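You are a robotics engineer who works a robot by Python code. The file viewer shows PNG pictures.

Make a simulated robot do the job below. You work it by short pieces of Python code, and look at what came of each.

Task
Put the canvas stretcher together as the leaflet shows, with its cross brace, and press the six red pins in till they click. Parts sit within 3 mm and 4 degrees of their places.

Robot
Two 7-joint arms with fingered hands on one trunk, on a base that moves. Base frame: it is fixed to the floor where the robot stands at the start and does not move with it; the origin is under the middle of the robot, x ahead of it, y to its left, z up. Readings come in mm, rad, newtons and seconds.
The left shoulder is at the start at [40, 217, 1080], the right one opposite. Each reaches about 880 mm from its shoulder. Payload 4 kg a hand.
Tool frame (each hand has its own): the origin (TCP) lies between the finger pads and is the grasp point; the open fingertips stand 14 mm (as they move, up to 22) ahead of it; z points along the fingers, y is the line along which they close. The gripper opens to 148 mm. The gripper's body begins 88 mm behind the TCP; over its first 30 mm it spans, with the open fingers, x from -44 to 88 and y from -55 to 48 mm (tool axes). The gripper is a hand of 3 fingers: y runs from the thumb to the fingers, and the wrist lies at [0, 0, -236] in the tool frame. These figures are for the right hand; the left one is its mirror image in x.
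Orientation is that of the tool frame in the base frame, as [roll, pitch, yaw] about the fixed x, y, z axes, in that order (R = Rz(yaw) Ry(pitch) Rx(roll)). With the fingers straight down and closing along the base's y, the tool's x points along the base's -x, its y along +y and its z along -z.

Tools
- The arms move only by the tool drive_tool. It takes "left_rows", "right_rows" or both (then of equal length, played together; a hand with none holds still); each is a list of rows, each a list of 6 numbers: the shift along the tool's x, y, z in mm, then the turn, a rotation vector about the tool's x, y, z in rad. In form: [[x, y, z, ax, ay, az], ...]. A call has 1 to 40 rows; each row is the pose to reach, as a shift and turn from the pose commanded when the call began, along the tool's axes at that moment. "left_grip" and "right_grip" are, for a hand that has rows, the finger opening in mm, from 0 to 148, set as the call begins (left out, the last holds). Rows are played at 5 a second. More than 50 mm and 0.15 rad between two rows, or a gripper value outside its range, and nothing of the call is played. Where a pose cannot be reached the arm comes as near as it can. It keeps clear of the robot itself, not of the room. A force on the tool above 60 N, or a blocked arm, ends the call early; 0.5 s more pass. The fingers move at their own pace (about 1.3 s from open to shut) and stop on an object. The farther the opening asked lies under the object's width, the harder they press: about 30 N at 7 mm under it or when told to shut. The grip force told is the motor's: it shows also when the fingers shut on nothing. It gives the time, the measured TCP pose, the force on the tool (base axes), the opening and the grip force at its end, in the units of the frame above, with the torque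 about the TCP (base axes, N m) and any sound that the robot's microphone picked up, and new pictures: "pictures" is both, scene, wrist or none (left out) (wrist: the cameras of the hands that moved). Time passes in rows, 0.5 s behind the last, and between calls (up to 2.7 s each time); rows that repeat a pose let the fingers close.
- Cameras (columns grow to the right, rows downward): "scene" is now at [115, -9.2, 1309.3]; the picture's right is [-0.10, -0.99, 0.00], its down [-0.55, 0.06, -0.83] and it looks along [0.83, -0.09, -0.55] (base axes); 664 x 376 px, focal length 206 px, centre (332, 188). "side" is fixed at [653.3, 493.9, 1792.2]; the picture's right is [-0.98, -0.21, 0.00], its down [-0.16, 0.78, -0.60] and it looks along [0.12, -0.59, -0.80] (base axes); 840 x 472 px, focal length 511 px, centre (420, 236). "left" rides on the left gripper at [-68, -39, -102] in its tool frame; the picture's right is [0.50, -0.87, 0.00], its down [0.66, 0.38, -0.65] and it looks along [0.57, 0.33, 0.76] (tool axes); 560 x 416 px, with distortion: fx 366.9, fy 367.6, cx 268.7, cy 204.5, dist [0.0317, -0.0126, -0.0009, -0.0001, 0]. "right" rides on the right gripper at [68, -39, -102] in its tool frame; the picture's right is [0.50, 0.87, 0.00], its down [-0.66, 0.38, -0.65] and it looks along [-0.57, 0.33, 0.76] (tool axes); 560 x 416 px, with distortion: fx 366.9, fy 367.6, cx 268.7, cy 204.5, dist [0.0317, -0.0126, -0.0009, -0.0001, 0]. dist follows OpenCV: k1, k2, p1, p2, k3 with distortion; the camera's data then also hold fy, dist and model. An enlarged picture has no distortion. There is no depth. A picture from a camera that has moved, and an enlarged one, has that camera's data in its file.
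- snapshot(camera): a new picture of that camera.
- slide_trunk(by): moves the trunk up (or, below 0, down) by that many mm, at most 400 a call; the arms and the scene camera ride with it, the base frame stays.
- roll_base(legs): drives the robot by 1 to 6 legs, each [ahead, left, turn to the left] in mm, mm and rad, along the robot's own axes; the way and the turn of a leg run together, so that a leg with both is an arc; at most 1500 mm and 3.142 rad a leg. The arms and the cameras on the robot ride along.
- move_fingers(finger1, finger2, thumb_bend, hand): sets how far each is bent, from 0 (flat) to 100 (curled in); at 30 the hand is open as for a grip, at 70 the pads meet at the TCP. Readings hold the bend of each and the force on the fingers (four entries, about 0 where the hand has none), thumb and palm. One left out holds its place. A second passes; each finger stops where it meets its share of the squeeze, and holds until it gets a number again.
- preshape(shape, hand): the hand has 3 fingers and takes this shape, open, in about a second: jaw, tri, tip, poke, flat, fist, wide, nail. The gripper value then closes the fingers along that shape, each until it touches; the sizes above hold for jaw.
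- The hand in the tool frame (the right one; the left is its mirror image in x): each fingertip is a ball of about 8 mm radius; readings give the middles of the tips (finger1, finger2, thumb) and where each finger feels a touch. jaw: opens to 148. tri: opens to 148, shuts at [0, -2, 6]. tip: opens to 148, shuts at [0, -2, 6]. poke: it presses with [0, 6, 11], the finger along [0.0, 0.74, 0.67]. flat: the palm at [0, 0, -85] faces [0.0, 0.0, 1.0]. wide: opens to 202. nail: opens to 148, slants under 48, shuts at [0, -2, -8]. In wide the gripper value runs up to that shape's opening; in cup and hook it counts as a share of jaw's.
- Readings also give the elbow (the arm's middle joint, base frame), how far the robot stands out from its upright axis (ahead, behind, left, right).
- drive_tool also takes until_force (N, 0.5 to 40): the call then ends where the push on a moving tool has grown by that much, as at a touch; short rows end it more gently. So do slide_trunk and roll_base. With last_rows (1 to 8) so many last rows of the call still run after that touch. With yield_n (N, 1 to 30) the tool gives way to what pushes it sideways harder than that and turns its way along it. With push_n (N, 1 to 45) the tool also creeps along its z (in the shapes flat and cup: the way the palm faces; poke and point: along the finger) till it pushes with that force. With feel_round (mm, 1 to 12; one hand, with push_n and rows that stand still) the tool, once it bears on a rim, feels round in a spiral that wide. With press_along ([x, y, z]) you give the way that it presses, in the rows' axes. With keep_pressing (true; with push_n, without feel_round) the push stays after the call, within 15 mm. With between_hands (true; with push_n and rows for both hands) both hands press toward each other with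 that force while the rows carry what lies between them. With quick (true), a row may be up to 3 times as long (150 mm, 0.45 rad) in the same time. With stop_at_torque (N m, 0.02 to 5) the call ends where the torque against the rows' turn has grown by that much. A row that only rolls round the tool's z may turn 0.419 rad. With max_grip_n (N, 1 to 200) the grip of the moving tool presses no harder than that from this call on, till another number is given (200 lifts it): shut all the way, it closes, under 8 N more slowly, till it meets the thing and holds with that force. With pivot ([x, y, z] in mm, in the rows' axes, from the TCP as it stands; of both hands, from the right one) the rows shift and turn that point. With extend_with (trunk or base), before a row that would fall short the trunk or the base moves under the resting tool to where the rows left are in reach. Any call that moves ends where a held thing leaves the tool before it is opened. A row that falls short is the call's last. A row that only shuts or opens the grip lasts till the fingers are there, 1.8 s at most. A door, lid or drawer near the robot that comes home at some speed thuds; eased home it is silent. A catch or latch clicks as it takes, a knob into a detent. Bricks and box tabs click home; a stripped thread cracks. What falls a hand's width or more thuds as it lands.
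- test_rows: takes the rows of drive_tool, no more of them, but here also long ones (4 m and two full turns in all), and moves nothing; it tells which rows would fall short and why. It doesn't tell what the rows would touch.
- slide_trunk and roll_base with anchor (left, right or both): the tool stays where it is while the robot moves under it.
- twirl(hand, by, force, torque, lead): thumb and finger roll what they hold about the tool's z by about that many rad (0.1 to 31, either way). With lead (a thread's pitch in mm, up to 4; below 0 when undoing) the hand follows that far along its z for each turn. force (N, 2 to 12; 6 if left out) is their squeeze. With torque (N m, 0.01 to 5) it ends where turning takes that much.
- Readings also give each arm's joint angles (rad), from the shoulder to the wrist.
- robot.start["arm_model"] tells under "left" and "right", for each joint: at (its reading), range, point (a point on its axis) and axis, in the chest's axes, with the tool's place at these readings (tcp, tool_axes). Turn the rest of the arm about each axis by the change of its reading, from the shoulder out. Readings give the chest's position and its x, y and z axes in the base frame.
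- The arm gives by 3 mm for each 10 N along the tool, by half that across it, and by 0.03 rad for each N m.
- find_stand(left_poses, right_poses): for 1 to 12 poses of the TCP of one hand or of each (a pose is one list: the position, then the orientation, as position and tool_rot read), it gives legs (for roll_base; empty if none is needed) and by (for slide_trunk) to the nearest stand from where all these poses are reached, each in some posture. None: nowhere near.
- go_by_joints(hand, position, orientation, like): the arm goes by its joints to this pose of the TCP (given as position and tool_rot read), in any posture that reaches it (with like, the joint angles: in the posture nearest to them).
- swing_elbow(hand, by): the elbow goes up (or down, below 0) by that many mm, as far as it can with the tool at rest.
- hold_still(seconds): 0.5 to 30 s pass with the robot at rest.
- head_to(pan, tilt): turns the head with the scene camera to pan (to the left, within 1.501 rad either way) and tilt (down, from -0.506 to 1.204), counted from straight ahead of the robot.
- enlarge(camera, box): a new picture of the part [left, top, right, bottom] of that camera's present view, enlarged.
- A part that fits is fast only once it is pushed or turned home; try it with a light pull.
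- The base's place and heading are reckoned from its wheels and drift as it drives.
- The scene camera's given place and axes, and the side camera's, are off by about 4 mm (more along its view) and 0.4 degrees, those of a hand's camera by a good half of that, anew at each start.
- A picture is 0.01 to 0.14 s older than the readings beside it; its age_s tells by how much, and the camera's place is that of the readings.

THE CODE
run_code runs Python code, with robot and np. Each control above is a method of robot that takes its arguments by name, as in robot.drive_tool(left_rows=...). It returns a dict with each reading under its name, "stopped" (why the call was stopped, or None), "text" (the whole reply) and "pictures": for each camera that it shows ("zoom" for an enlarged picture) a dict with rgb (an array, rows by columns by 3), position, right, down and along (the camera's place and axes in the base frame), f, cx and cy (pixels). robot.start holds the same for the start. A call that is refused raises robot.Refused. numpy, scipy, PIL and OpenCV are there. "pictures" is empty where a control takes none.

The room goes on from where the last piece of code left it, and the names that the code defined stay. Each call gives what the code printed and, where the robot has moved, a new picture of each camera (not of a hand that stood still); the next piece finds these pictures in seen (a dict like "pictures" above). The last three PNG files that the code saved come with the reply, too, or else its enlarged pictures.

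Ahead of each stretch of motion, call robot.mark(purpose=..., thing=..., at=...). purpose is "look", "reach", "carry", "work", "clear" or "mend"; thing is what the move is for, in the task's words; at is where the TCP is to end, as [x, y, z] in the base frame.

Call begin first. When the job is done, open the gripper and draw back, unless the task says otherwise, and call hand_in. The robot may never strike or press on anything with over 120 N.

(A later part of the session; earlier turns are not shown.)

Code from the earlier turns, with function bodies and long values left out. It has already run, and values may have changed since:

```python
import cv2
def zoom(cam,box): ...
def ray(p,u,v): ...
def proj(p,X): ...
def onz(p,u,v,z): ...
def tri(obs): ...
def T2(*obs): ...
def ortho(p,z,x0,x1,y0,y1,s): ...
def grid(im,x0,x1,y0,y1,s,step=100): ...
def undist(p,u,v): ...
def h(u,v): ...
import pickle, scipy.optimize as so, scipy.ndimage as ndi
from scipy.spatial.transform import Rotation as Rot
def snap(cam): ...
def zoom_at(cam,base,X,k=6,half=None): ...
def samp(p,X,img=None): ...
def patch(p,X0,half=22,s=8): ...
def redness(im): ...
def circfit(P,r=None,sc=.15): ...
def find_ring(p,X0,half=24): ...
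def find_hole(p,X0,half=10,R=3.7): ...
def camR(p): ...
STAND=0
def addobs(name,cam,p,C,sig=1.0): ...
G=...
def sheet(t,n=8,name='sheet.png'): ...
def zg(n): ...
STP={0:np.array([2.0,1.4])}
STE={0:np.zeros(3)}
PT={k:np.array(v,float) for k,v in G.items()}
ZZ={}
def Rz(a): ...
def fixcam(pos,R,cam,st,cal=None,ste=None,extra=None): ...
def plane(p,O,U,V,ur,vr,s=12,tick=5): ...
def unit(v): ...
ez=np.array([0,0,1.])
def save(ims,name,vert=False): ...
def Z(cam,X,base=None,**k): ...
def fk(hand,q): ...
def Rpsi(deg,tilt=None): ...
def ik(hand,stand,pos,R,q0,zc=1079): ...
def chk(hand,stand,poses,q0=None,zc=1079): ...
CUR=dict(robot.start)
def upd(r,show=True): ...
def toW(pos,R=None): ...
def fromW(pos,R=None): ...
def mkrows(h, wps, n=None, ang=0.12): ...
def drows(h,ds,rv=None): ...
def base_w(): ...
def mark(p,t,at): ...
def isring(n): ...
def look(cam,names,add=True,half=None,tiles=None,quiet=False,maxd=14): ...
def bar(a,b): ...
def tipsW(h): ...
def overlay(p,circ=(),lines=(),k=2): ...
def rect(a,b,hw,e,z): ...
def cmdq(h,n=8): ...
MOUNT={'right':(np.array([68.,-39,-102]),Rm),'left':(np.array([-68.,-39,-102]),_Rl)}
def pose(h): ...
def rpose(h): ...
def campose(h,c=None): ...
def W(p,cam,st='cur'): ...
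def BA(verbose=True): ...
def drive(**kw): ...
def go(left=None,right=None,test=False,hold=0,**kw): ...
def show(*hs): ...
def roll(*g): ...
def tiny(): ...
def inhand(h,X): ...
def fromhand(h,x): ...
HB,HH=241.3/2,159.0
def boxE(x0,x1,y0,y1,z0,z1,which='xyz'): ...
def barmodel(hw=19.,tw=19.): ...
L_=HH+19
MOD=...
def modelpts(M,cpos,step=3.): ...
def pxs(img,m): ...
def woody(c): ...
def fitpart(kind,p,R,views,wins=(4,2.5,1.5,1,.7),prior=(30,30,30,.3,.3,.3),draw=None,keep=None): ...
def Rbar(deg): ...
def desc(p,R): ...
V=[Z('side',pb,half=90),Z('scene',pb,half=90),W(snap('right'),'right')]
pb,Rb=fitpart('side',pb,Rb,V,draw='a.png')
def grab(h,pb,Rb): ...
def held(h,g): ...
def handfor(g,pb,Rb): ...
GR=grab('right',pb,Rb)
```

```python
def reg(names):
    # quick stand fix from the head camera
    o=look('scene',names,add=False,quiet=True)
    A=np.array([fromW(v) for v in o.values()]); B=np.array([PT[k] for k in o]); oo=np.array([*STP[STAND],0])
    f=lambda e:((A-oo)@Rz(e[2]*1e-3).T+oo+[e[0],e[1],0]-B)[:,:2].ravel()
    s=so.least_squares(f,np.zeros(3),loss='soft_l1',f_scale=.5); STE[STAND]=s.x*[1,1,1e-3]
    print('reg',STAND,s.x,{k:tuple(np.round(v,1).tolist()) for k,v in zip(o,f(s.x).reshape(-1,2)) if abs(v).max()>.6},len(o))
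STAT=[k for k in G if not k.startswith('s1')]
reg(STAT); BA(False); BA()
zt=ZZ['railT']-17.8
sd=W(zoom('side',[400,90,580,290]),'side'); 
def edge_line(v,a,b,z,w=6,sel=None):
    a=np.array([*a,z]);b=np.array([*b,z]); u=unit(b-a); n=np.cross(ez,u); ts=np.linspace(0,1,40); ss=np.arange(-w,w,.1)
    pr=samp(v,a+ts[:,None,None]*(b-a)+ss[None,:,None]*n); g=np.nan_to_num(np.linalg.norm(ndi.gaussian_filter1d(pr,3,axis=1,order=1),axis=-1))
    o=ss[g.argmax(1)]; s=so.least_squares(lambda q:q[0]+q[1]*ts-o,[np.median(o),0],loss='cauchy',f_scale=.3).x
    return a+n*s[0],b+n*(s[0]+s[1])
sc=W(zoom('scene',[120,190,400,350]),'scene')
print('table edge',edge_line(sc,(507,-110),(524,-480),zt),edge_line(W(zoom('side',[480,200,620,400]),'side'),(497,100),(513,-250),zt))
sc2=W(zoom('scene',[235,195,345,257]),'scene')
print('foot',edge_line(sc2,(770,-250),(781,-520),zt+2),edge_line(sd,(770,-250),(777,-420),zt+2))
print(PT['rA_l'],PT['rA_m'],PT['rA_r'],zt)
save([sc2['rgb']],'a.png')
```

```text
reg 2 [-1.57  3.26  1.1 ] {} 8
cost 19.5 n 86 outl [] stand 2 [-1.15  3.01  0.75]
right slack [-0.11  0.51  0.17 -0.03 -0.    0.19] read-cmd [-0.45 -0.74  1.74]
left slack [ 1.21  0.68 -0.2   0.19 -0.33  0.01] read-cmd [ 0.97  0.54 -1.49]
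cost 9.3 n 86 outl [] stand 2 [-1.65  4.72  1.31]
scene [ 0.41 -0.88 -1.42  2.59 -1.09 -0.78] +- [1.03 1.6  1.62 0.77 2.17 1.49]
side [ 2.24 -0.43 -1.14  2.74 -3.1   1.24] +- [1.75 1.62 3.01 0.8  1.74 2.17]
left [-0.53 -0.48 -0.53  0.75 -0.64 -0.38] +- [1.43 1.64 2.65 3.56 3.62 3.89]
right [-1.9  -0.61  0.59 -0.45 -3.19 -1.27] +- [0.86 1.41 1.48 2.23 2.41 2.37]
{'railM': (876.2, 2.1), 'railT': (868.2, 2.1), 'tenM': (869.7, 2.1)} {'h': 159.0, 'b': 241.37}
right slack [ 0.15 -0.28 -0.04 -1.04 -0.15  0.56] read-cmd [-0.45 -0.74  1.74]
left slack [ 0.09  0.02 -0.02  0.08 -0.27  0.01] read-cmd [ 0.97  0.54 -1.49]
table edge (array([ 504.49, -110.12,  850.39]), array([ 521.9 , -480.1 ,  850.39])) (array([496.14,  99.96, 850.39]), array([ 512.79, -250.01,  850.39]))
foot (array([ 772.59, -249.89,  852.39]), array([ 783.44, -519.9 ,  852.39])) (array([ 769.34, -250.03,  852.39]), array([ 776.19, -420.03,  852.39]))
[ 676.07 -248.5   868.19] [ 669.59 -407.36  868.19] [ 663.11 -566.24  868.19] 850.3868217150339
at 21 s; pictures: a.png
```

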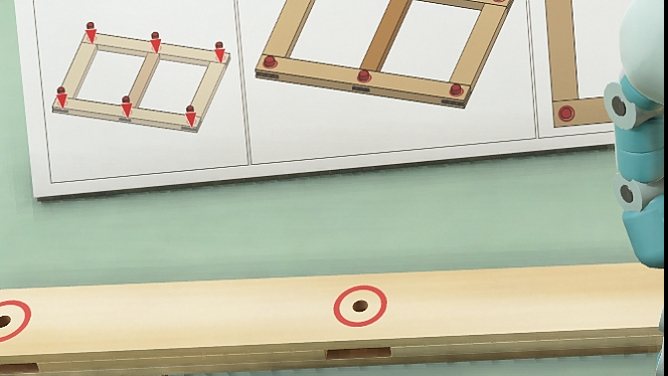

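```python
import scipy.optimize as _so, types
def _ls(f,x0,**k):
    if k.get('max_nfev')!=12: return _so.least_squares(f,x0,**k)
    x=np.array(x0,float)
    for it in range(5):
        r=f(x); J=np.stack([(f(x+1e-3*e)-r)/1e-3 for e in np.eye(len(x))],1); r0=r
        d=np.zeros(len(x))
        for j in range(12):
            w=np.ones(len(r)) if j==0 else (1+((r0+J@d)/2.5)**2)**-.25
            d=-np.linalg.lstsq(J*w[:,None],r0*w,rcond=None)[0]
        x=x+d
        if abs(d).max()<.05: break
    return types.SimpleNamespace(x=x,cost=.5*(f(x)**2).sum(),jac=J*w[:,None])
so=types.SimpleNamespace(least_squares=_ls)
BA(False)
c,u,a=bar('rA_l','rA_r'); n=np.cross(ez,u); tgt=c-55*u+9.6*n; psi=a+90; print(c,a,tgt)
mark('reach','first rail',[tgt[0],tgt[1],866])
go(left=[([tgt[0]+5,tgt[1]+45,960],Rpsi(psi-14),42),([tgt[0],tgt[1],900],Rpsi(psi),24)],left_grip=68); show('left')
look('left',['rA_l','rA_m','rA_r']); look('scene',STAT,quiet=True); BA()
print((tipsW('left')-bar('rA_l','rA_r')[0])@n); tiny()
```

```text
cost 9.6 n 86 outl [] stand 2 [-1.65  4.72  1.31]
right slack [ 0.15 -0.28 -0.04 -1.04 -0.15  0.56] read-cmd [-0.45 -0.74  1.74]
left slack [ 0.09  0.02 -0.02  0.08 -0.27  0.01] read-cmd [ 0.97  0.54 -1.49]
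[ 669.59 -407.37  868.19] 87.66449464864225 [ 657.75 -461.93  868.19]
t 25.8 stopped None ["left joints allow a turn about the tool's z of: [3.665, -2.793]"]
left [ 657.75 -461.93  900.  ] psi 177.66 tilt [0. 0.] | read-cmd [ 0.1 -2.   2. ] [ 4.89 -2.79  2.86] F [0.4, 0.5, -0.5] T [-0.02, -0.04, 0.01] gap 66.7 0.0 
   tips [[-35.7, 20.6, 6.1], [36.3, 19.5, 6.3], [-0.2, -41.8, 5.7]] ff [0.1, 0.0, 0.0, 0.0, 0.1, 0.0] q [1.663, 0.204, -1.506, 1.569, -2.169, 2.035, 0.644]
left rA_r ok (array([1.25, 0.85, 0.  ]), 10.77, 0.04, 120)
cost 10.0 n 90 outl [] stand 2 [-1.39  4.46  1.27]
scene [ 0.46 -0.69 -1.49  2.58 -1.54 -1.06] +- [1.   1.34 1.55 0.74 2.03 1.39]
side [ 2.02 -0.12 -1.77  2.74 -3.39  0.85] +- [1.68 1.45 2.73 0.79 1.63 2.05]
left [-1.05 -0.26 -0.8   0.98 -0.89  0.22] +- [1.11 1.34 2.08 3.49 3.58 3.7 ]
right [-2.11 -0.78  0.8  -0.31 -2.97 -1.56] +- [0.77 1.28 1.29 2.19 2.32 2.3 ]
{'railM': (875.7, 1.7), 'railT': (867.7, 1.7), 'tenM': (869.2, 1.7)} {'h': 159.15, 'b': 241.58}
right slack [ 0.18 -0.22 -0.01 -1.08 -0.23  0.62] read-cmd [-0.45 -0.94  1.74]
left slack [-0.14 -0.    0.04 -0.06  0.06 -0.19] read-cmd [ 0.1 -2.   2. ]
[ 30.46  29.36 -31.94]
at 26 s; pictures: scene, left, side, t.png
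```

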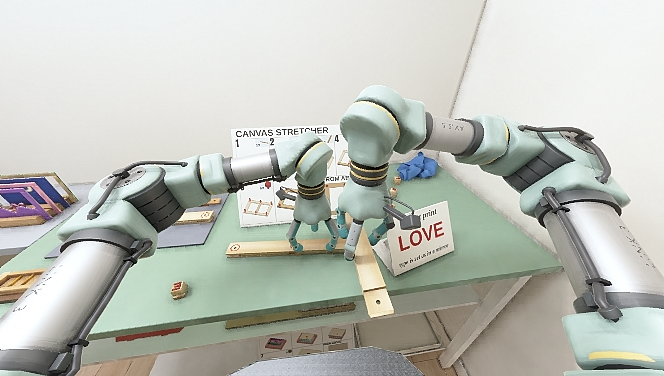

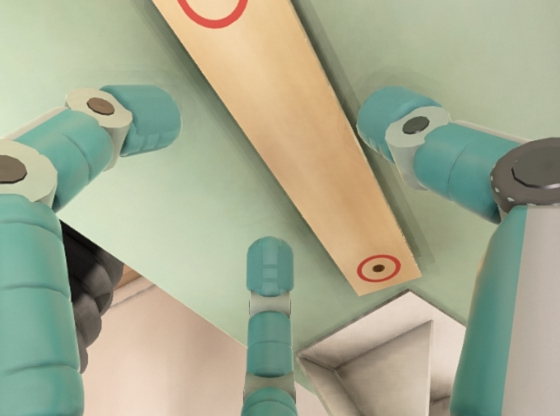

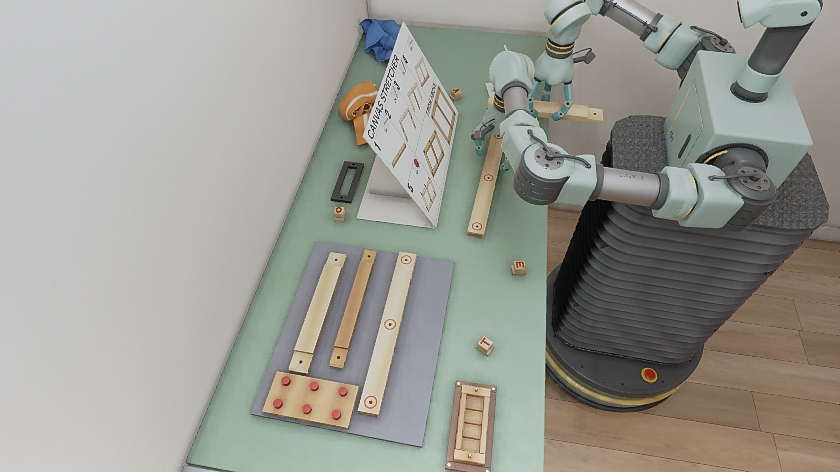

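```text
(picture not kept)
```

```python
p,R=pose('left'); q=p+0.8*n
go(left=[([q[0],q[1],866.8],R,9)])
r=upd(robot.move_fingers(finger1=57,finger2=57,thumb_bend=56,hand='left')); show('left'); print(CUR['left_bend'],CUR.get('left_touch'))
c,u,a=bar('rA_l','rA_r'); pA=c-[0,0,8.9]; RA=Rbar(a)
def railviews(pA,RA,cams=('scene','side','left'),xs=(-120,0,120)):
    V=[]
    for cam in cams:
        b=snap(cam)
        if cam in MOUNT: V.append(W(b,cam))
        elif cam=='side': V.append(Z(cam,pA,b,k=3.2))
        else: V+=[Z(cam,pA+RA[:,0]*x,b,k=6) for x in(-85,85)]
    return V
pA,RA=fitpart('rail',pA,RA,railviews(pA,RA)); print(desc(pA,RA)); tiny()
```

```text
t 27.3 stopped None ["left joints allow a turn about the tool's z of: [3.84, -2.618]"]
t 28.6 stopped None []
left [ 657.22 -462.19  866.8 ] psi 177.66 tilt [0. 0.] | read-cmd [-0.1  -1.34 -0.1 ] [6.02 0.35 0.87] F [0.1, 0.1, -0.2] T [0.02, 0.03, -0.03] gap 43.7 3.5 
   tips [[-29.1, 16.5, 6.4], [28.9, 15.8, 5.9], [-0.6, -34.4, 4.6]] ff [1.1, 2.3, 0.0, 0.0, 3.4, 0.0] q [1.6, 0.208, -1.527, 1.587, -2.204, 1.986, 0.679]
[56.0, 56.0, 55.0] [[-28.9, 10.4, 6.2], [28.9, 9.2, 6.2], [0.4, -27.9, 5.0]]
fit rail d [  0.23   3.19   0.32 -13.74   3.24  -6.66] n [147, 287, 228, 109] inl 0.94 med 0.07
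c [ 666.94 -407.14  859.09] yaw 87.31 pitch(+x end up) -0.18 roll(+y side up) -0.79
at 29 s; pictures: scene, left, side, t.png
```

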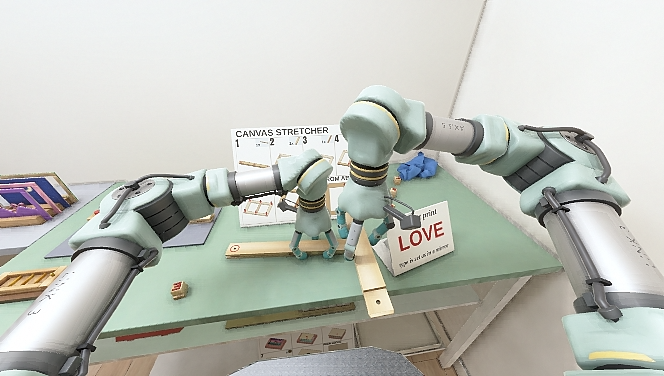

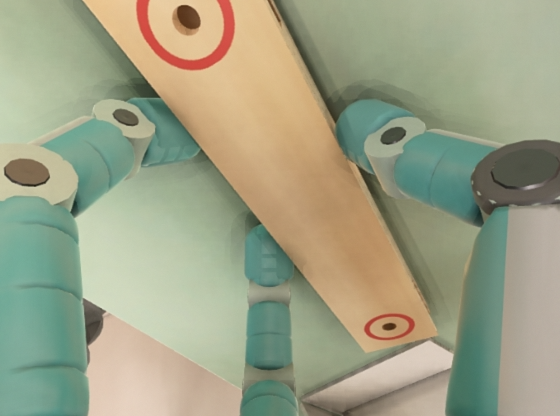

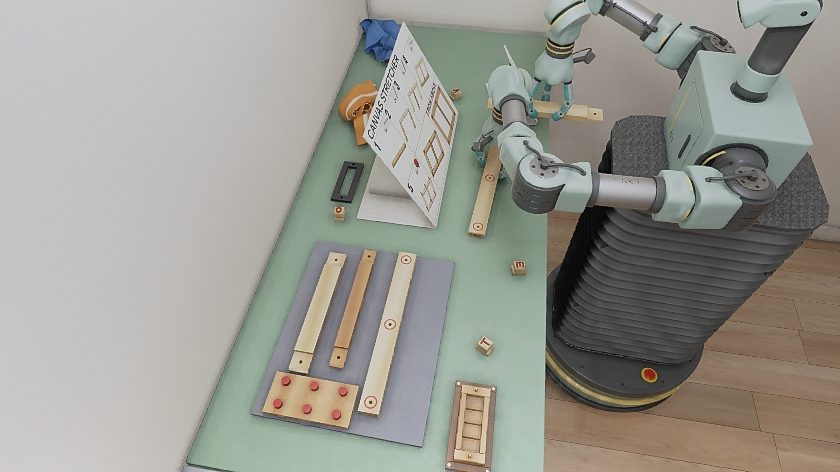

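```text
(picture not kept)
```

```python
GA=grab('left',pA,RA); 
pT,RT=handfor(GA,[731.0,-395,pA[2]],Rz(np.radians(91.2-87.31))@RA)
mark('carry','first rail',pT)
go(left=[(pT,RT,11)]); show('left')
pA,RA=held('left',GA); pA,RA=fitpart('rail',pA,RA,railviews(pA,RA),wins=(8,5,3,1.5,1,.7)); print(desc(pA,RA)); tiny()
```

```text
t 30.7 stopped None ["left joints allow a turn about the tool's z of: [3.491, -2.793]"]
left [ 725.04 -450.58  866.8 ] psi 181.55 tilt [-0.  0.] | read-cmd [-1.04  1.04 -1.6 ] [ 5.04 -1.47 -4.03] F [0.4, -0.4, 0.0] T [-0.03, 0.02, -0.01] gap 43.6 4.0 
   tips [[-28.6, 17.8, 5.7], [29.6, 15.1, 4.5], [-0.6, -34.4, 4.6]] ff [1.8, 2.3, 0.0, 0.0, 3.2, 0.1] q [1.62, 0.162, -1.567, 1.279, -2.171, 1.948, 0.497]
fit rail d [ 1.4   1.07 -0.36 11.   -2.2  25.06] n [183, 310, 225, 97] inl 0.93 med 0.07
c [ 729.91 -393.62  858.71] yaw 92.64 pitch(+x end up) -0.07 roll(+y side up) -0.15
at 31 s; pictures: scene, left, side, t.png
```

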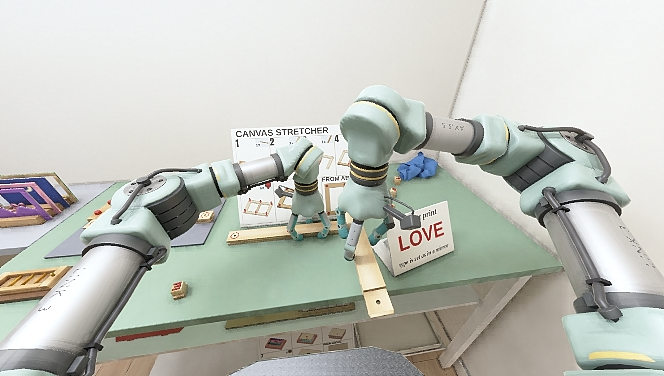

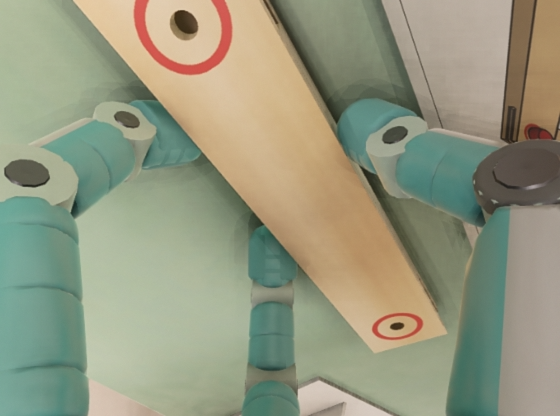

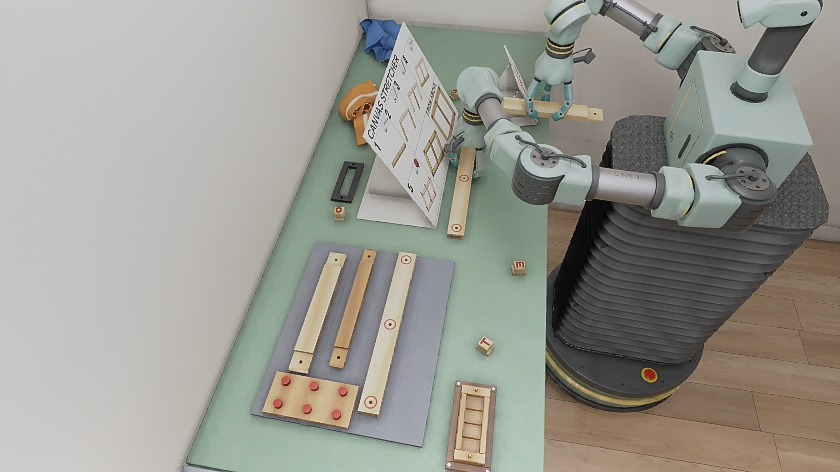

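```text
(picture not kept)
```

```python
def barviews(pb,Rb,hand,cams=('scene','side')):
    V=[W(snap(hand),hand)]
    V.append(Z(hand,pb+Rb[:,0]*HB*np.sign((pb-campose(hand)[0])@Rb[:,0]),k=3))
    if 'side' in cams: V.append(Z('side',pb,k=3.5))
    b=snap('scene'); V+=[Z('scene',pb+Rb[:,0]*x,b,half=70) for x in(-85,85)]
    return V
pb,Rb=held('right',GR); pb,Rb=fitpart('side',pb,Rb,barviews(pb,Rb,'right')); print(desc(pb,Rb)); GR=grab('right',pb,Rb); print(GR[0])
yawA=np.degrees(np.arctan2(RA[1,0],RA[0,0])); uA=Rbar(yawA)[:,0]; vA=np.cross(uA,ez); zt=ZZ['railT']-17.8
hole=pA-HH*uA; pre=hole-(HB+38+8)*vA-0.5*uA; pre[2]=zt+8.9+5
pT,RT=handfor(GR,pre,Rbar(yawA-90)); print(pT,RT[:,2])
mark('carry','side bar',pT)
go(right=[(pT+[-3,0,30],RT,30),(pT,RT,12)]); show('right')
pb,Rb=held('right',GR); pb,Rb=fitpart('side',pb,Rb,barviews(pb,Rb,'right')); print(desc(pb,Rb),'want',pre,yawA-90)
save([Z('right',hole,k=2.5)['rgb'],Z('left',hole-20*vA,k=2.5)['rgb']],'a.png')
```

```text
fit side d [-2.96  0.87  0.11 -7.06  1.63  1.64] n [198, 108, 223, 81, 13] inl 0.88 med 0.12
c [ 562.4  -556.52  980.09] yaw 2.40 pitch(+x end up) 0.13 roll(+y side up) -6.71
[0.37 0.97 9.67]
[ 571.24 -562.72  873.25] [-0.01  0.12 -0.99]
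t 33.3 stopped None ["right joints allow a turn about the tool's z of: [1.047, -5.585]"]
right [ 571.24 -562.72  873.25] psi 92.89 tilt [ -5.58 119.62] | read-cmd [-0.1   1.39 -0.65] [-0.52  1.44 -2.55] F [0.6, 0.8, -0.6] T [0.0, 0.01, 0.02] gap 39.7 16.9 
   tips [[25.3, 25.8, 5.9], [-24.2, 26.4, 6.2], [0.4, -21.6, 5.0]] ff [8.4, 8.3, 0.0, 0.1, 16.8, 0.1] q [1.52, 0.609, -1.398, 2.128, -2.157, 1.946, 2.416]
fit side d [ -0.04   1.43  -1.29   8.79  -9.8  -11.95] n [201, 112, 113, 140, 33] inl 0.72 med 0.17
c [ 570.66 -559.19  862.48] yaw 1.95 pitch(+x end up) 0.56 roll(+y side up) 0.51 want [ 570.77 -560.62  863.77] 2.6366772222184807
at 33 s; pictures: scene, right, side, a.png
```

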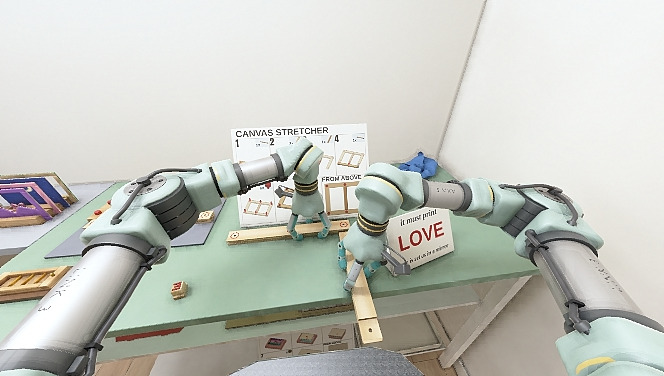

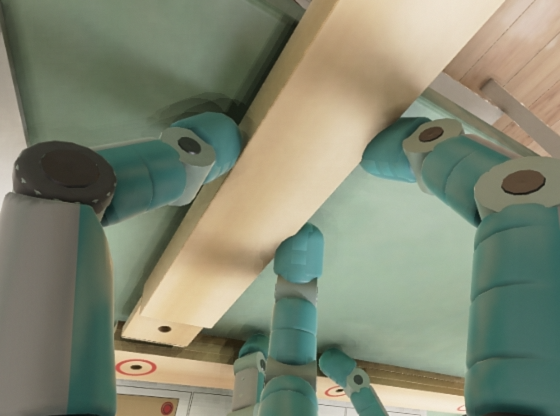

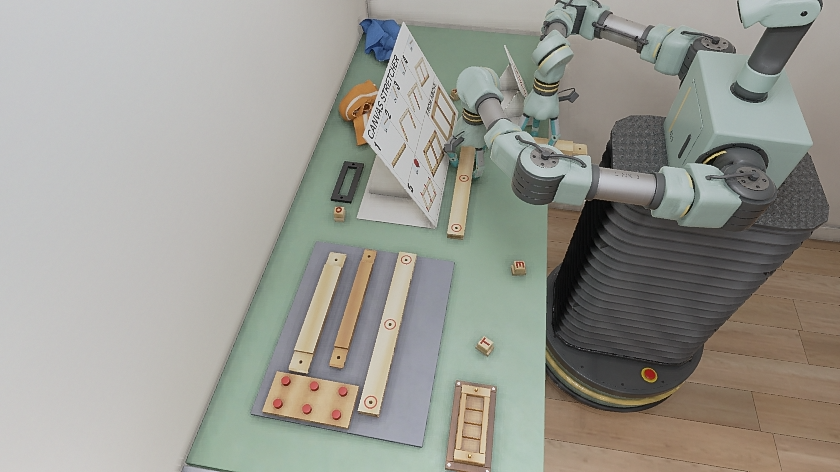

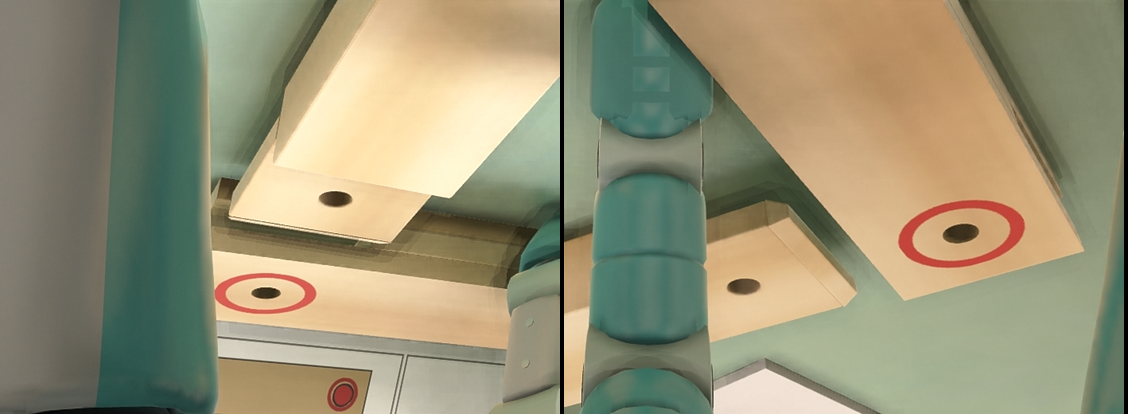

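```python
K6=np.array([1,1,1,1e-3,1e-3,1e-3])
SL={'scene':[.5,.5,.4,1,1,1],'side':[.5,.5,.3,.3,.3,.3],'left':[1,1,1,4,4,4],'right':[1,1,1,4,4,4]}
def rv(a): return Rot.from_rotvec(a).as_matrix()
def slackview(v,e):
    q=dict(v); Q=rv(e[3:]*1e-3); c=v['position'] if v['cam'] not in MOUNT else v['position']-camR(v)@MOUNT[v['cam']][1].T@MOUNT[v['cam']][0]
    q['position']=c+Q@(v['position']-c)+e[:3]
    for k in('right','down','along'): q[k]=Q@v[k]
    return q
FLAT=(20,20,.25,3,1,150); FREE=(20,20,20,200,100,150)
def fitscene(parts,views,wins=(3,2,1.2,.8,.6),draw=None,sl=1.0,quiet=False):
    # parts: name -> (kind,p,R,prior)
    names=list(parts); cams=sorted({v['cam'] for v in views}); n=len(names); x=np.zeros(6*(n+len(cams)))
    pri=np.concatenate([parts[k][3] for k in names]+[np.array(SL[c])*sl for c in cams])
    def un(x):
        P={k:(parts[k][1]+parts[k][2]@x[6*i:6*i+3],parts[k][2]@rv(x[6*i+3:6*i+6]*1e-3)) for i,k in enumerate(names)}
        return P,[slackview(v,x[6*(n+cams.index(v['cam'])):][:6]) for v in views]
    for w in wins:
        Ps,Vs=un(x); D=[]
        for vi,v in enumerate(Vs):
            img=v['rgb'].astype(np.float32)
            for k in names:
                pc,Rc=Ps[k]; P,T=modelpts(MOD[parts[k][0]],Rc.T@(v['position']-pc)); X=pc+P@Rc.T
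                dep=(X-v['position'])@v['along']; ok=dep>30
                for k2 in names:
                    if k2==k: continue
                    p2,R2=Ps[k2]; A=(X-p2)@R2; d=R2.T@(v['position']-p2)-A
                    for lo,hi in MOD[parts[k2][0]]['B']:
                        with np.errstate(all='ignore'): t1=(lo-.6-A)/d; t2=(hi+.6-A)/d
                        tn=np.minimum(t1,t2).max(1); tf=np.maximum(t1,t2).min(1); ok&=~((tn<tf)&(tf>0))
                P,T,X,dep=P[ok],T[ok],X[ok],dep[ok]
                if not len(P): continue
                u=proj(v,X); ok=(u>0).all(1)&(u[:,0]<img.shape[1])&(u[:,1]<img.shape[0])&(np.linalg.norm(X-v['position'],axis=1)<1.6*dep if 'dist' in v else True)
                P,T,X,dep,u=P[ok],T[ok],X[ok],dep[ok],u[ok]
                if len(P)<3: continue
                t=proj(v,X+.3*T@Rc.T)-u; t/=np.linalg.norm(t,axis=1)[:,None]; nn=np.stack([-t[:,1],t[:,0]],1); sc=v['f']/dep
                ss=np.linspace(-1,1,61)*(w+.8); h_=ss[1]-ss[0]
                pr=np.mean([pxs(img,u[:,None]+nn[:,None]*(ss[None,:,None]*sc[:,None,None])+t[:,None]*o) for o in(-1.5,0,1.5)],0)
                sg=max(1.0,np.median(.8/sc)/h_); g=np.linalg.norm(ndi.gaussian_filter1d(pr,sg,axis=1,order=1),axis=-1)*sg
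                good=~np.isnan(g).any(1); g=np.nan_to_num(g); g[:,abs(ss)>w]=0
                j=np.clip((g*np.exp(-.5*(ss/w)**2)).argmax(1),1,59); i=np.arange(len(j))
                a,b,c=g[i,j-1],g[i,j],g[i,j+1]; off=ss[j]+np.clip((a-c)/(2*(a-2*b+c)-1e-9),-.5,.5)*h_
                e=int(round(.8/h_)); c1,c2=pr[i,np.clip(j-e,0,60)],pr[i,np.clip(j+e,0,60)]
                teal=lambda c:(c[...,1]>c[...,0]*1.45+4)
                good&=(b>3.5)&(a>0)&(c>0)&(woody(c1)|woody(c2))&~teal(c1)&~teal(c2)
                if good.sum(): D.append((vi,k,P[good],(u+nn*(off*sc)[:,None])[good],nn[good],sc[good]))
        def f(x):
            Ps,Vs=un(x)
            return np.concatenate([((proj(Vs[vi],Ps[k][0]+P@Ps[k][1].T)-q)*nn).sum(1)/sc/((.05+.15/sc)*max(1,2*w)) for vi,k,P,q,nn,sc in D])
        r0=f(x); J=np.stack([(f(x+1e-3*e)-r0)/1e-3 for e in np.eye(len(x))],1); d=np.zeros(len(x))
        for it in range(15):
            wt=(1/(1+(r0+J@d)**2)*.15)
            Hs=J.T@(J*wt[:,None])+np.diag(1/pri**2); d=-np.linalg.solve(Hs,J.T@(wt*r0)+x/pri**2)
        x=x+d
    r=f(x); Ps,Vs=un(x)
    if not quiet:
        cnt={}
        for vi,k,P,*_ in D: cnt[(views[vi]['cam'],k)]=cnt.get((views[vi]['cam'],k),0)+len(P)
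        print('inl %.2f'%(abs(r)<2.5).mean(),cnt)
        for i,c in enumerate(cams): print('  slack',c,x[6*(n+i):][:6])
        for k in names: print(' ',k,desc(*Ps[k]))
    if draw:
        ims=[]
        for vi,v in enumerate(Vs):
            im=v['rgb'].copy()
            for vj,k,P,q,nn,sc in D:
                if vj==vi:
                    for a in q: cv2.circle(im,(int(a[0]),int(a[1])),1,(0,0,255),-1)
                    for a in proj(v,Ps[k][0]+P@Ps[k][1].T): cv2.circle(im,(int(a[0]),int(a[1])),0,(255,0,0),-1)
            ims.append(im)
        rowsI=[]
        for i in range(0,len(ims),3):
            h_=max(a.shape[0] for a in ims[i:i+3]); rowsI.append(np.hstack([np.pad(a,((0,h_-a.shape[0]),(0,2),(0,0))) for a in ims[i:i+3]])[:,:1980])
        save(rowsI,draw,True)
    fitscene.slack={c:x[6*(n+i):][:6] for i,c in enumerate(cams)}; fitscene.views=Vs
    return Ps
def views(**spec):
    V=[]
    for cam,L in spec.items():
        b=snap(cam)
        for X,k in L: V.append(W(b,cam) if k==1 else Z(cam,np.array(X,float),b,k=k))
    return V
def flat(p,R): return np.array([p[0],p[1],zt+8.9]),Rz(np.arctan2(R[1,0],R[0,0]))
def rel(A,B,x):  # point x of part B in the frame of part A
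    return A[1].T@(B[0]+B[1]@np.array(x,float)-A[0])
def jointinfo(A,B,sx,end=1):
    h=rel(A,B,[end*HB,0,0]); Rr=A[1].T@B[1]
    print('  joint: along rail %.2f  to go %.2f  height %.2f | square err %.2f deg, roll %.2f, pitch %.2f'%(h[0]-sx,h[1],h[2],np.degrees(np.arctan2(Rr[0,0],-Rr[1,0])),np.degrees(np.arcsin(Rr[2,1])),np.degrees(np.arcsin(Rr[2,0]))))
    return h
V=views(right=[(0,1),(hole-20*vA,2.5)],left=[(0,1),(hole-25*vA,2.5)],scene=[(pA,5),(hole-30*vA,6),(pb-100*vA,6)],side=[(pA-60*vA,3)])
Ps=fitscene({'A':('rail',*flat(pA,RA),FLAT),'R':('side',pb,Rb,FREE)},V); jointinfo(Ps['A'],Ps['R'],-HH); tiny()
```

```text
inl 0.99 {('right', 'A'): 444, ('right', 'R'): 324, ('left', 'A'): 282, ('left', 'R'): 191, ('scene', 'A'): 620, ('scene', 'R'): 200, ('side', 'A'): 229, ('side', 'R'): 117}
  slack left [-0.55 -0.19 -3.3   6.51 -0.58 -6.11]
  slack right [-0.55  1.3   0.2   1.8   3.34 -1.79]
  slack scene [ 0.29  0.09 -0.03 -0.41 -0.21  0.03]
  slack side [-0.01 -0.37  0.04 -0.13 -0.01  0.06]
  A c [ 730.35 -393.83  858.95] yaw 92.78 pitch(+x end up) -0.02 roll(+y side up) -0.12
  R c [ 570.58 -558.46  862.86] yaw 2.24 pitch(+x end up) 0.19 roll(+y side up) 0.36
  joint: along rail 1.18  to go 46.91  height 4.35 | square err -0.53 deg, roll 0.38, pitch 0.07
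at 33 s; pictures: t.png
```

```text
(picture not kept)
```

```python
def barpose(A,sx,togo,dz=0,lat=0):
    pA,RA=flat(*A); u=RA[:,0]; v=np.cross(u,ez)
    return pA+(sx+lat)*u-(HB+togo)*v+[0,0,dz],Rz(-np.pi/2)@RA
GR=grab('right',*Ps['R'])
w=[(*handfor(GR,*barpose(Ps['A'],-HH,t,dz,-.4)),v) for t,dz,v in((43,0.1,3),(24,0.0,4))]
mark('work','side bar',w[-1][0])
go(right=w,until_force=5); show()
def cycle(parts,spec,**k):
    return fitscene(parts,views(**spec),**k)
pb,Rb=held('right',GR)
spec=dict(right=[(0,1),(hole-20*vA,2.5)],left=[(0,1),(hole-25*vA,2.5)],scene=[(pA,5),(hole-30*vA,6),(pb-100*vA,6)],side=[(pA-60*vA,3)])
Ps=cycle({'A':('rail',*flat(*Ps['A']),FLAT),'R':('side',pb,Rb,FREE)},spec,wins=(5,3,2,1.2,.8,.6),sl=1.5); jointinfo(Ps['A'],Ps['R'],-HH)
save([Z('right',hole,k=2.5)['rgb'],Z('left',hole-20*vA,k=2.5)['rgb']],'a.png')
```

```text
t 35.4 stopped None ["right joints allow a turn about the tool's z of: [1.222, -5.411]"]
left [ 725.04 -450.58  866.8 ] psi 181.55 tilt [-0.  0.] | read-cmd [-0.94  1.04 -1.6 ] [ 5.04 -1.47 -4.03] F [-0.1, 0.1, 0.4] T [-0.01, 0.01, 0.01] gap 43.4 3.2 
   tips [[-28.6, 17.8, 5.7], [29.6, 15.1, 4.5], [-0.6, -34.4, 4.6]] ff [1.6, 2.2, 0.0, 0.0, 3.5, 0.0] q [1.62, 0.162, -1.567, 1.279, -2.173, 1.948, 0.499]
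right [ 594.37 -564.45  869.13] psi 93.45 tilt [-10.69 111.71] | read-cmd [-0.72  0.45 -0.23] [ 1.32 -1.86 -4.73] F [0.0, 0.8, -0.5] T [-0.02, -0.01, 0.03] gap 39.7 16.9 
   tips [[25.3, 25.8, 5.9], [-24.2, 26.4, 6.2], [0.4, -21.6, 5.0]] ff [8.5, 8.3, 0.1, 0.0, 16.7, 0.0] q [1.529, 0.599, -1.422, 2.037, -2.155, 1.936, 2.33]
inl 0.98 {('right', 'A'): 429, ('right', 'R'): 324, ('left', 'A'): 282, ('left', 'R'): 184, ('scene', 'A'): 589, ('scene', 'R'): 180, ('side', 'A'): 229, ('side', 'R'): 103}
  slack left [-0.55 -0.12 -3.39  7.21  0.85 -6.62]
  slack right [-0.72  0.51  0.92  1.77  3.6  -2.73]
  slack scene [ 0.39  0.34 -0.05 -0.46  0.   -0.19]
  slack side [-0.08 -0.43 -0.06 -0.01 -0.03  0.1 ]
  A c [ 730.33 -393.7   858.86] yaw 92.78 pitch(+x end up) -0.01 roll(+y side up) -0.06
  R c [ 593.72 -560.97  859.27] yaw 2.76 pitch(+x end up) -0.15 roll(+y side up) -0.01
  joint: along rail -1.49  to go 23.92  height 0.09 | square err -0.02 deg, roll 0.00, pitch -0.21
at 35 s; pictures: scene, right, side, a.png
```

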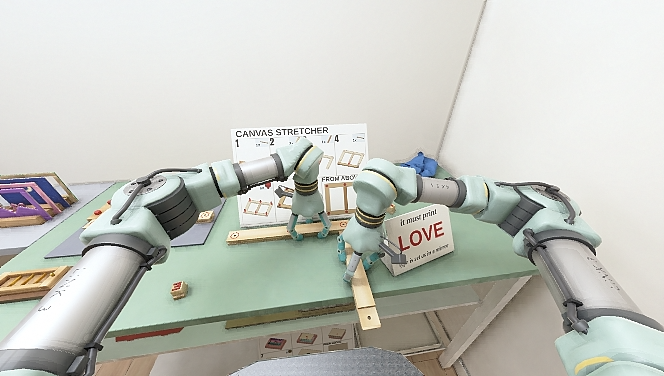

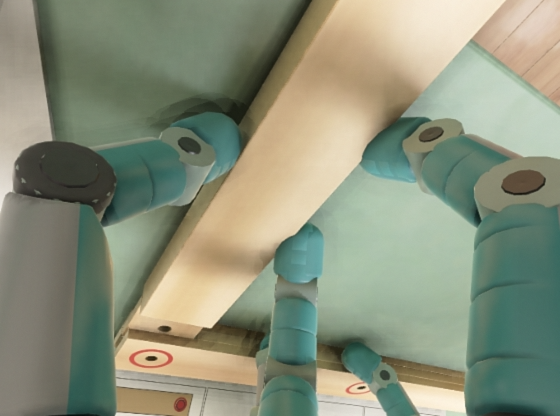

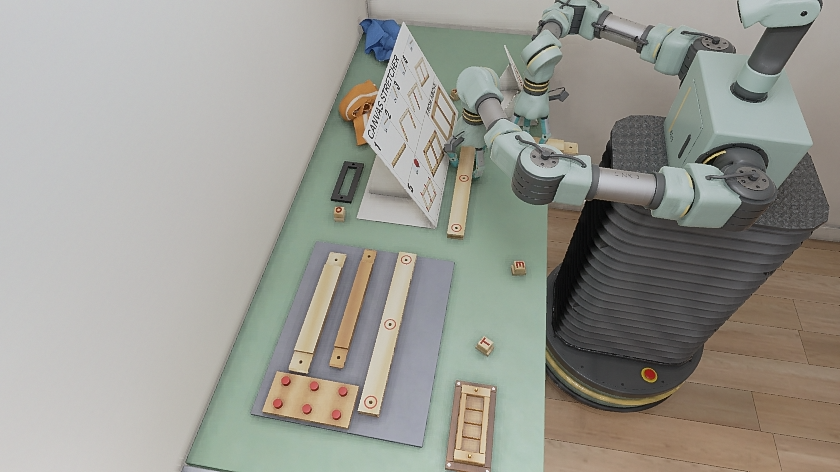

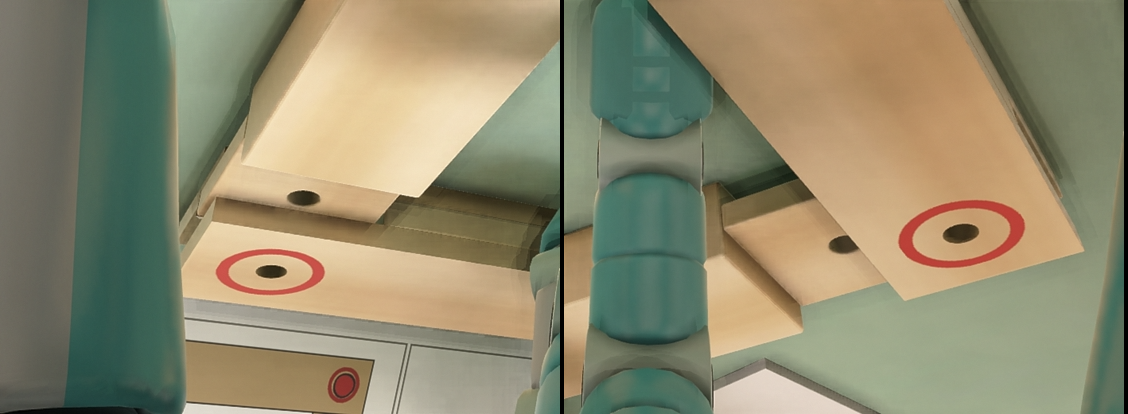

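```python
GR=grab('right',*Ps['R'])
w=[(*handfor(GR,*barpose(Ps['A'],-HH,t,0,lat)),v) for t,lat,v in((10,-.2,4),(-0.3,-.1,2))]
mark('work','side bar',w[-1][0])
go(right=w,until_force=5); show()
pb,Rb=held('right',GR)
Ps=cycle({'A':('rail',*flat(*Ps['A']),FLAT),'R':('side',pb,Rb,FREE)},spec,wins=(5,3,2,1.2,.8,.6),sl=1.5); jointinfo(Ps['A'],Ps['R'],-HH)
save([Z('right',hole,k=3.5)['rgb'],Z('left',hole-10*vA,k=3.5)['rgb']],'a.png')
```

```text
t 37.6 stopped None ["right joints allow a turn about the tool's z of: [1.222, -5.411]"]
left [ 725.04 -450.58  866.8 ] psi 181.55 tilt [-0.  0.] | read-cmd [-0.84  1.04 -1.6 ] [ 5.04 -1.47 -4.03] F [-0.6, 0.5, 0.9] T [-0.02, -0.02, -0.02] gap 43.4 3.9 
   tips [[-28.6, 17.8, 5.7], [29.6, 15.1, 4.5], [-0.6, -34.4, 4.6]] ff [1.6, 2.0, 0.0, 0.0, 3.5, 0.0] q [1.62, 0.162, -1.567, 1.279, -2.173, 1.948, 0.499]
right [ 618.57 -561.69  868.85] psi 93.40 tilt [ -6.69 112.72] | read-cmd [ 0.27  0.41 -0.15] [-0.69  1.98  0.44] F [0.0, -0.3, -0.1] T [0.02, 0.0, 0.02] gap 39.6 17.0 
   tips [[25.3, 25.8, 5.9], [-24.2, 26.4, 6.2], [0.4, -21.6, 5.0]] ff [8.5, 8.4, 0.0, 0.0, 16.9, 0.1] q [1.539, 0.576, -1.436, 1.939, -2.15, 1.925, 2.262]
inl 0.98 {('right', 'A'): 395, ('right', 'R'): 198, ('left', 'A'): 255, ('left', 'R'): 119, ('scene', 'A'): 469, ('scene', 'R'): 150, ('side', 'A'): 229, ('side', 'R'): 75}
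  slack left [-0.47  0.08 -3.34  7.94 -0.97 -6.62]
  slack right [-1.27  0.1   0.97  2.06  4.24 -1.84]
  slack scene [ 0.43  0.36 -0.08 -0.3  -0.11 -0.04]
  slack side [ 0.01 -0.4  -0.12  0.04 -0.02  0.11]
  A c [ 730.41 -393.51  858.88] yaw 92.77 pitch(+x end up) -0.01 roll(+y side up) -0.08
  R c [ 617.86 -558.55  859.17] yaw 2.86 pitch(+x end up) -0.24 roll(+y side up) -0.18
  joint: along rail -0.22  to go -0.26  height -0.25 | square err 0.10 deg, roll -0.17, pitch -0.32
at 38 s; pictures: scene, right, side, a.png
```

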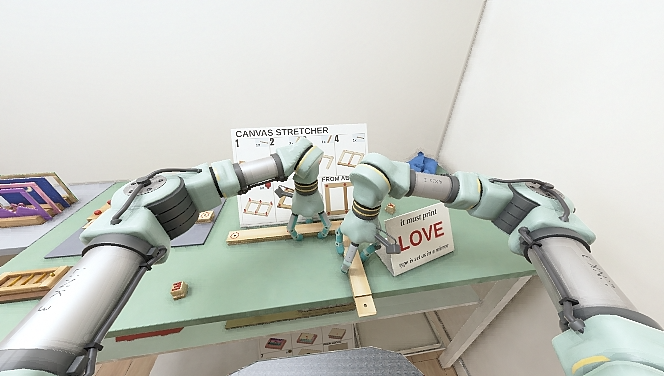

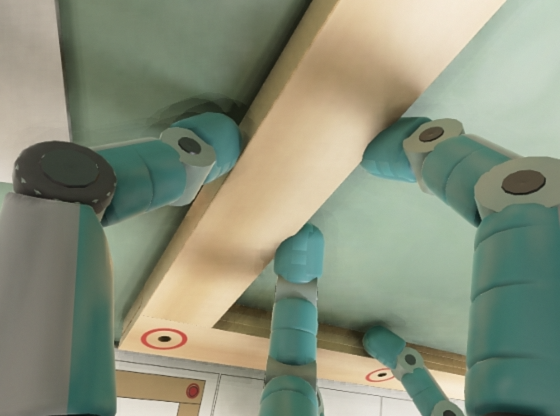

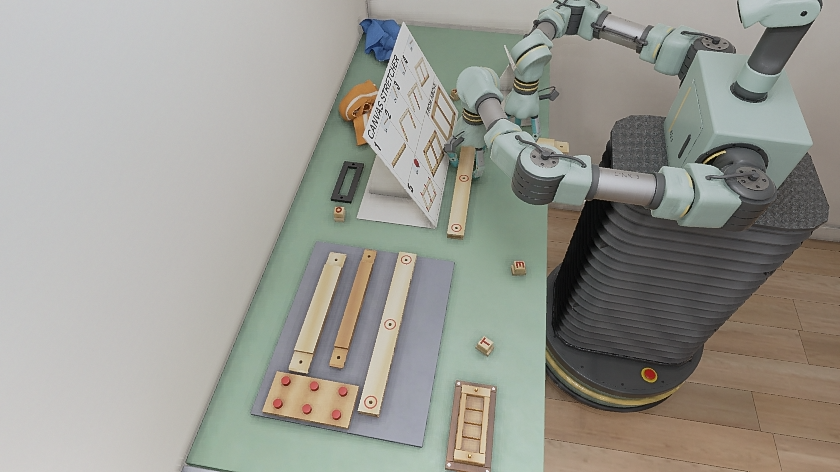

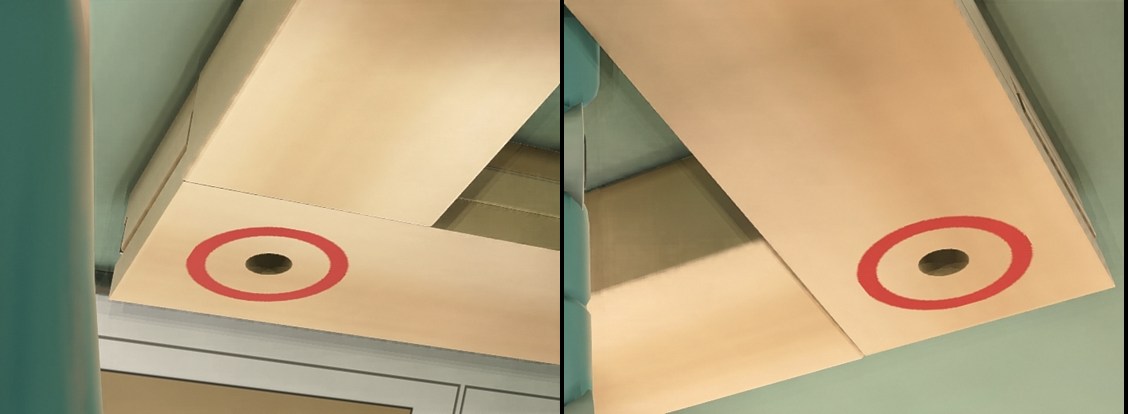

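```python
mark('clear','side bar',pose('right')[0]+[0,0,100])
r=upd(robot.move_fingers(finger1=49,finger2=49,thumb_bend=59,hand='right')); show('right'); print(CUR['right_bend'],CUR.get('right_touch'))
Ps=cycle({'A':('rail',*flat(*Ps['A']),FLAT),'R':('side',*Ps['R'],FREE)},spec,wins=(5,3,2,1.2,.8,.6),sl=1.5); jointinfo(Ps['A'],Ps['R'],-HH); print(rel(Ps['A'],Ps['R'],[-HB,0,0]))
tiny()
```

```text
t 38.7 stopped None []
right [ 618.57 -561.69  868.85] psi 93.40 tilt [ -6.69 112.72] | read-cmd [0.77 0.81 0.35] [ 0.37  1.04 -2.56] F [-0.1, 0.3, -0.1] T [0.01, 0.02, -0.02] gap 52.7 0.7 
   tips [[40.0, 25.3, 5.9], [-40.8, 25.1, 6.5], [0.4, -27.7, 5.5]] ff [0.1, 0.2, 0.0, 0.0, 0.2, 0.1] q [1.539, 0.576, -1.435, 1.937, -2.15, 1.925, 2.262]
[48.0, 48.0, 58.0] [[24.5, 20.9, 6.6], [-25.2, 21.5, 4.5], [-0.2, -16.9, 4.4]]
inl 0.98 {('right', 'A'): 396, ('right', 'R'): 254, ('left', 'A'): 257, ('left', 'R'): 128, ('scene', 'A'): 450, ('scene', 'R'): 178, ('side', 'A'): 229, ('side', 'R'): 76}
  slack left [-0.38  0.07 -3.27  8.64 -2.14 -7.04]
  slack right [-0.75  0.23  1.43  3.22  3.03 -1.23]
  slack scene [ 0.27  0.4  -0.12 -0.27 -0.17 -0.42]
  slack side [ 0.01 -0.47 -0.12 -0.02  0.03  0.15]
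  A c [ 730.52 -393.63  858.88] yaw 92.80 pitch(+x end up) -0.00 roll(+y side up) -0.10
  R c [ 618.23 -561.42  858.35] yaw 2.93 pitch(+x end up) 0.04 roll(+y side up) -0.22
  joint: along rail -2.84  to go -0.31  height -0.46 | square err 0.13 deg, roll -0.21, pitch -0.07
[-162.38  240.99   -0.18]
at 39 s; pictures: scene, right, side, t.png
```

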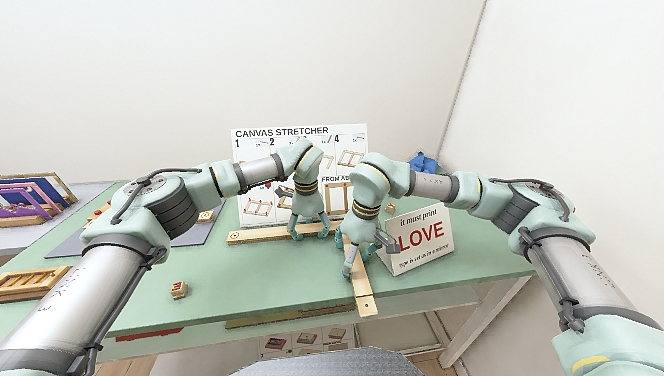

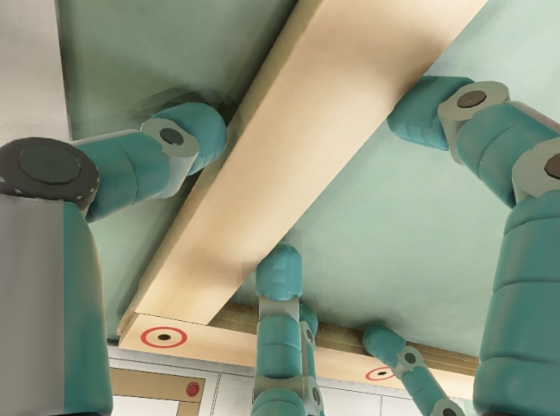

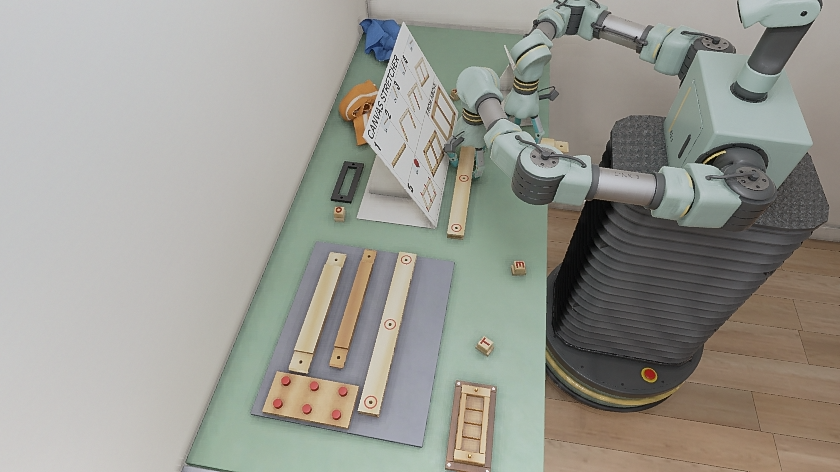

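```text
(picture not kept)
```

```python
uA=flat(*Ps['A'])[1][:,0]; vA=np.cross(uA,ez)
mark('work','side bar',pose('right')[0]+2.9*uA)
r=drive(right_rows=drows('right',[1.5*uA,2.9*uA])); show('right')
Ps=cycle({'A':('rail',*flat(*Ps['A']),FLAT),'R':('side',Ps['R'][0]+2.5*uA,Ps['R'][1],FREE)},spec,sl=1.5); jointinfo(Ps['A'],Ps['R'],-HH); print(rel(Ps['A'],Ps['R'],[-HB,0,0]))
tiny()
```

```text
t 39.6 stopped None ["right joints allow a turn about the tool's z of: [1.222, -5.411]"]
right [ 618.42 -558.79  868.85] psi 93.40 tilt [ -6.69 112.72] | read-cmd [-0.29 -0.09  0.05] [ 0.37  1.04 -2.56] F [0.1, -0.7, 0.6] T [-0.02, 0.0, 0.0] gap 51.4 1.0 
   tips [[39.7, 23.9, 6.1], [-39.8, 25.3, 5.3], [0.4, -27.7, 5.5]] ff [0.4, 0.4, 0.0, 0.0, 1.5, 0.0] q [1.539, 0.567, -1.436, 1.937, -2.152, 1.927, 2.267]
inl 0.97 {('right', 'A'): 402, ('right', 'R'): 249, ('left', 'A'): 165, ('left', 'R'): 32, ('scene', 'A'): 434, ('scene', 'R'): 172, ('side', 'A'): 229, ('side', 'R'): 75}
  slack left [ 0.11  0.08 -1.37 -7.71 -0.6   1.12]
  slack right [-0.74  0.44  0.9   0.36  4.37 -3.61]
  slack scene [ 0.49  0.42 -0.09 -0.44  0.46 -0.  ]
  slack side [-0.33 -0.55 -0.11  0.09 -0.02 -0.04]
  A c [ 730.08 -393.67  858.83] yaw 92.83 pitch(+x end up) -0.01 roll(+y side up) 0.03
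  R c [ 617.53 -559.65  858.5 ] yaw 2.97 pitch(+x end up) -0.07 roll(+y side up) -0.68
  joint: along rail -0.92  to go -0.06  height -0.49 | square err 0.15 deg, roll -0.68, pitch -0.04
[-160.54  241.24   -0.34]
at 40 s; pictures: scene, side, t.png
```

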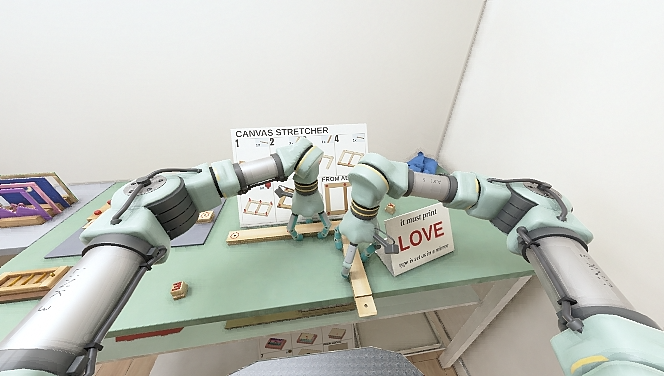

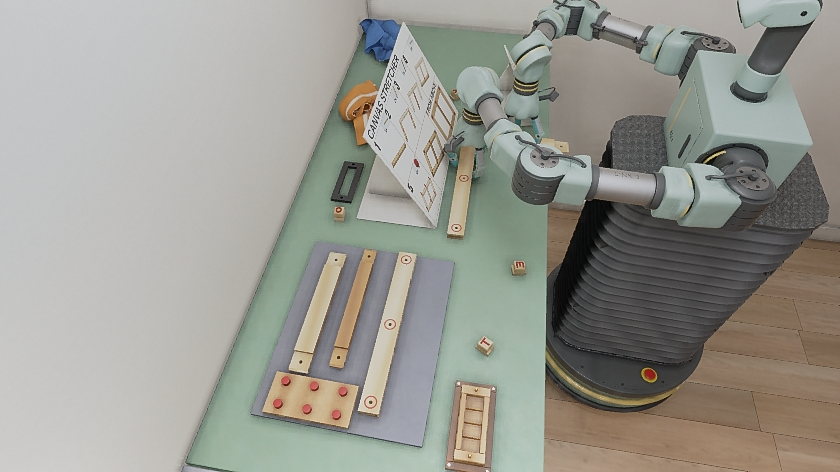

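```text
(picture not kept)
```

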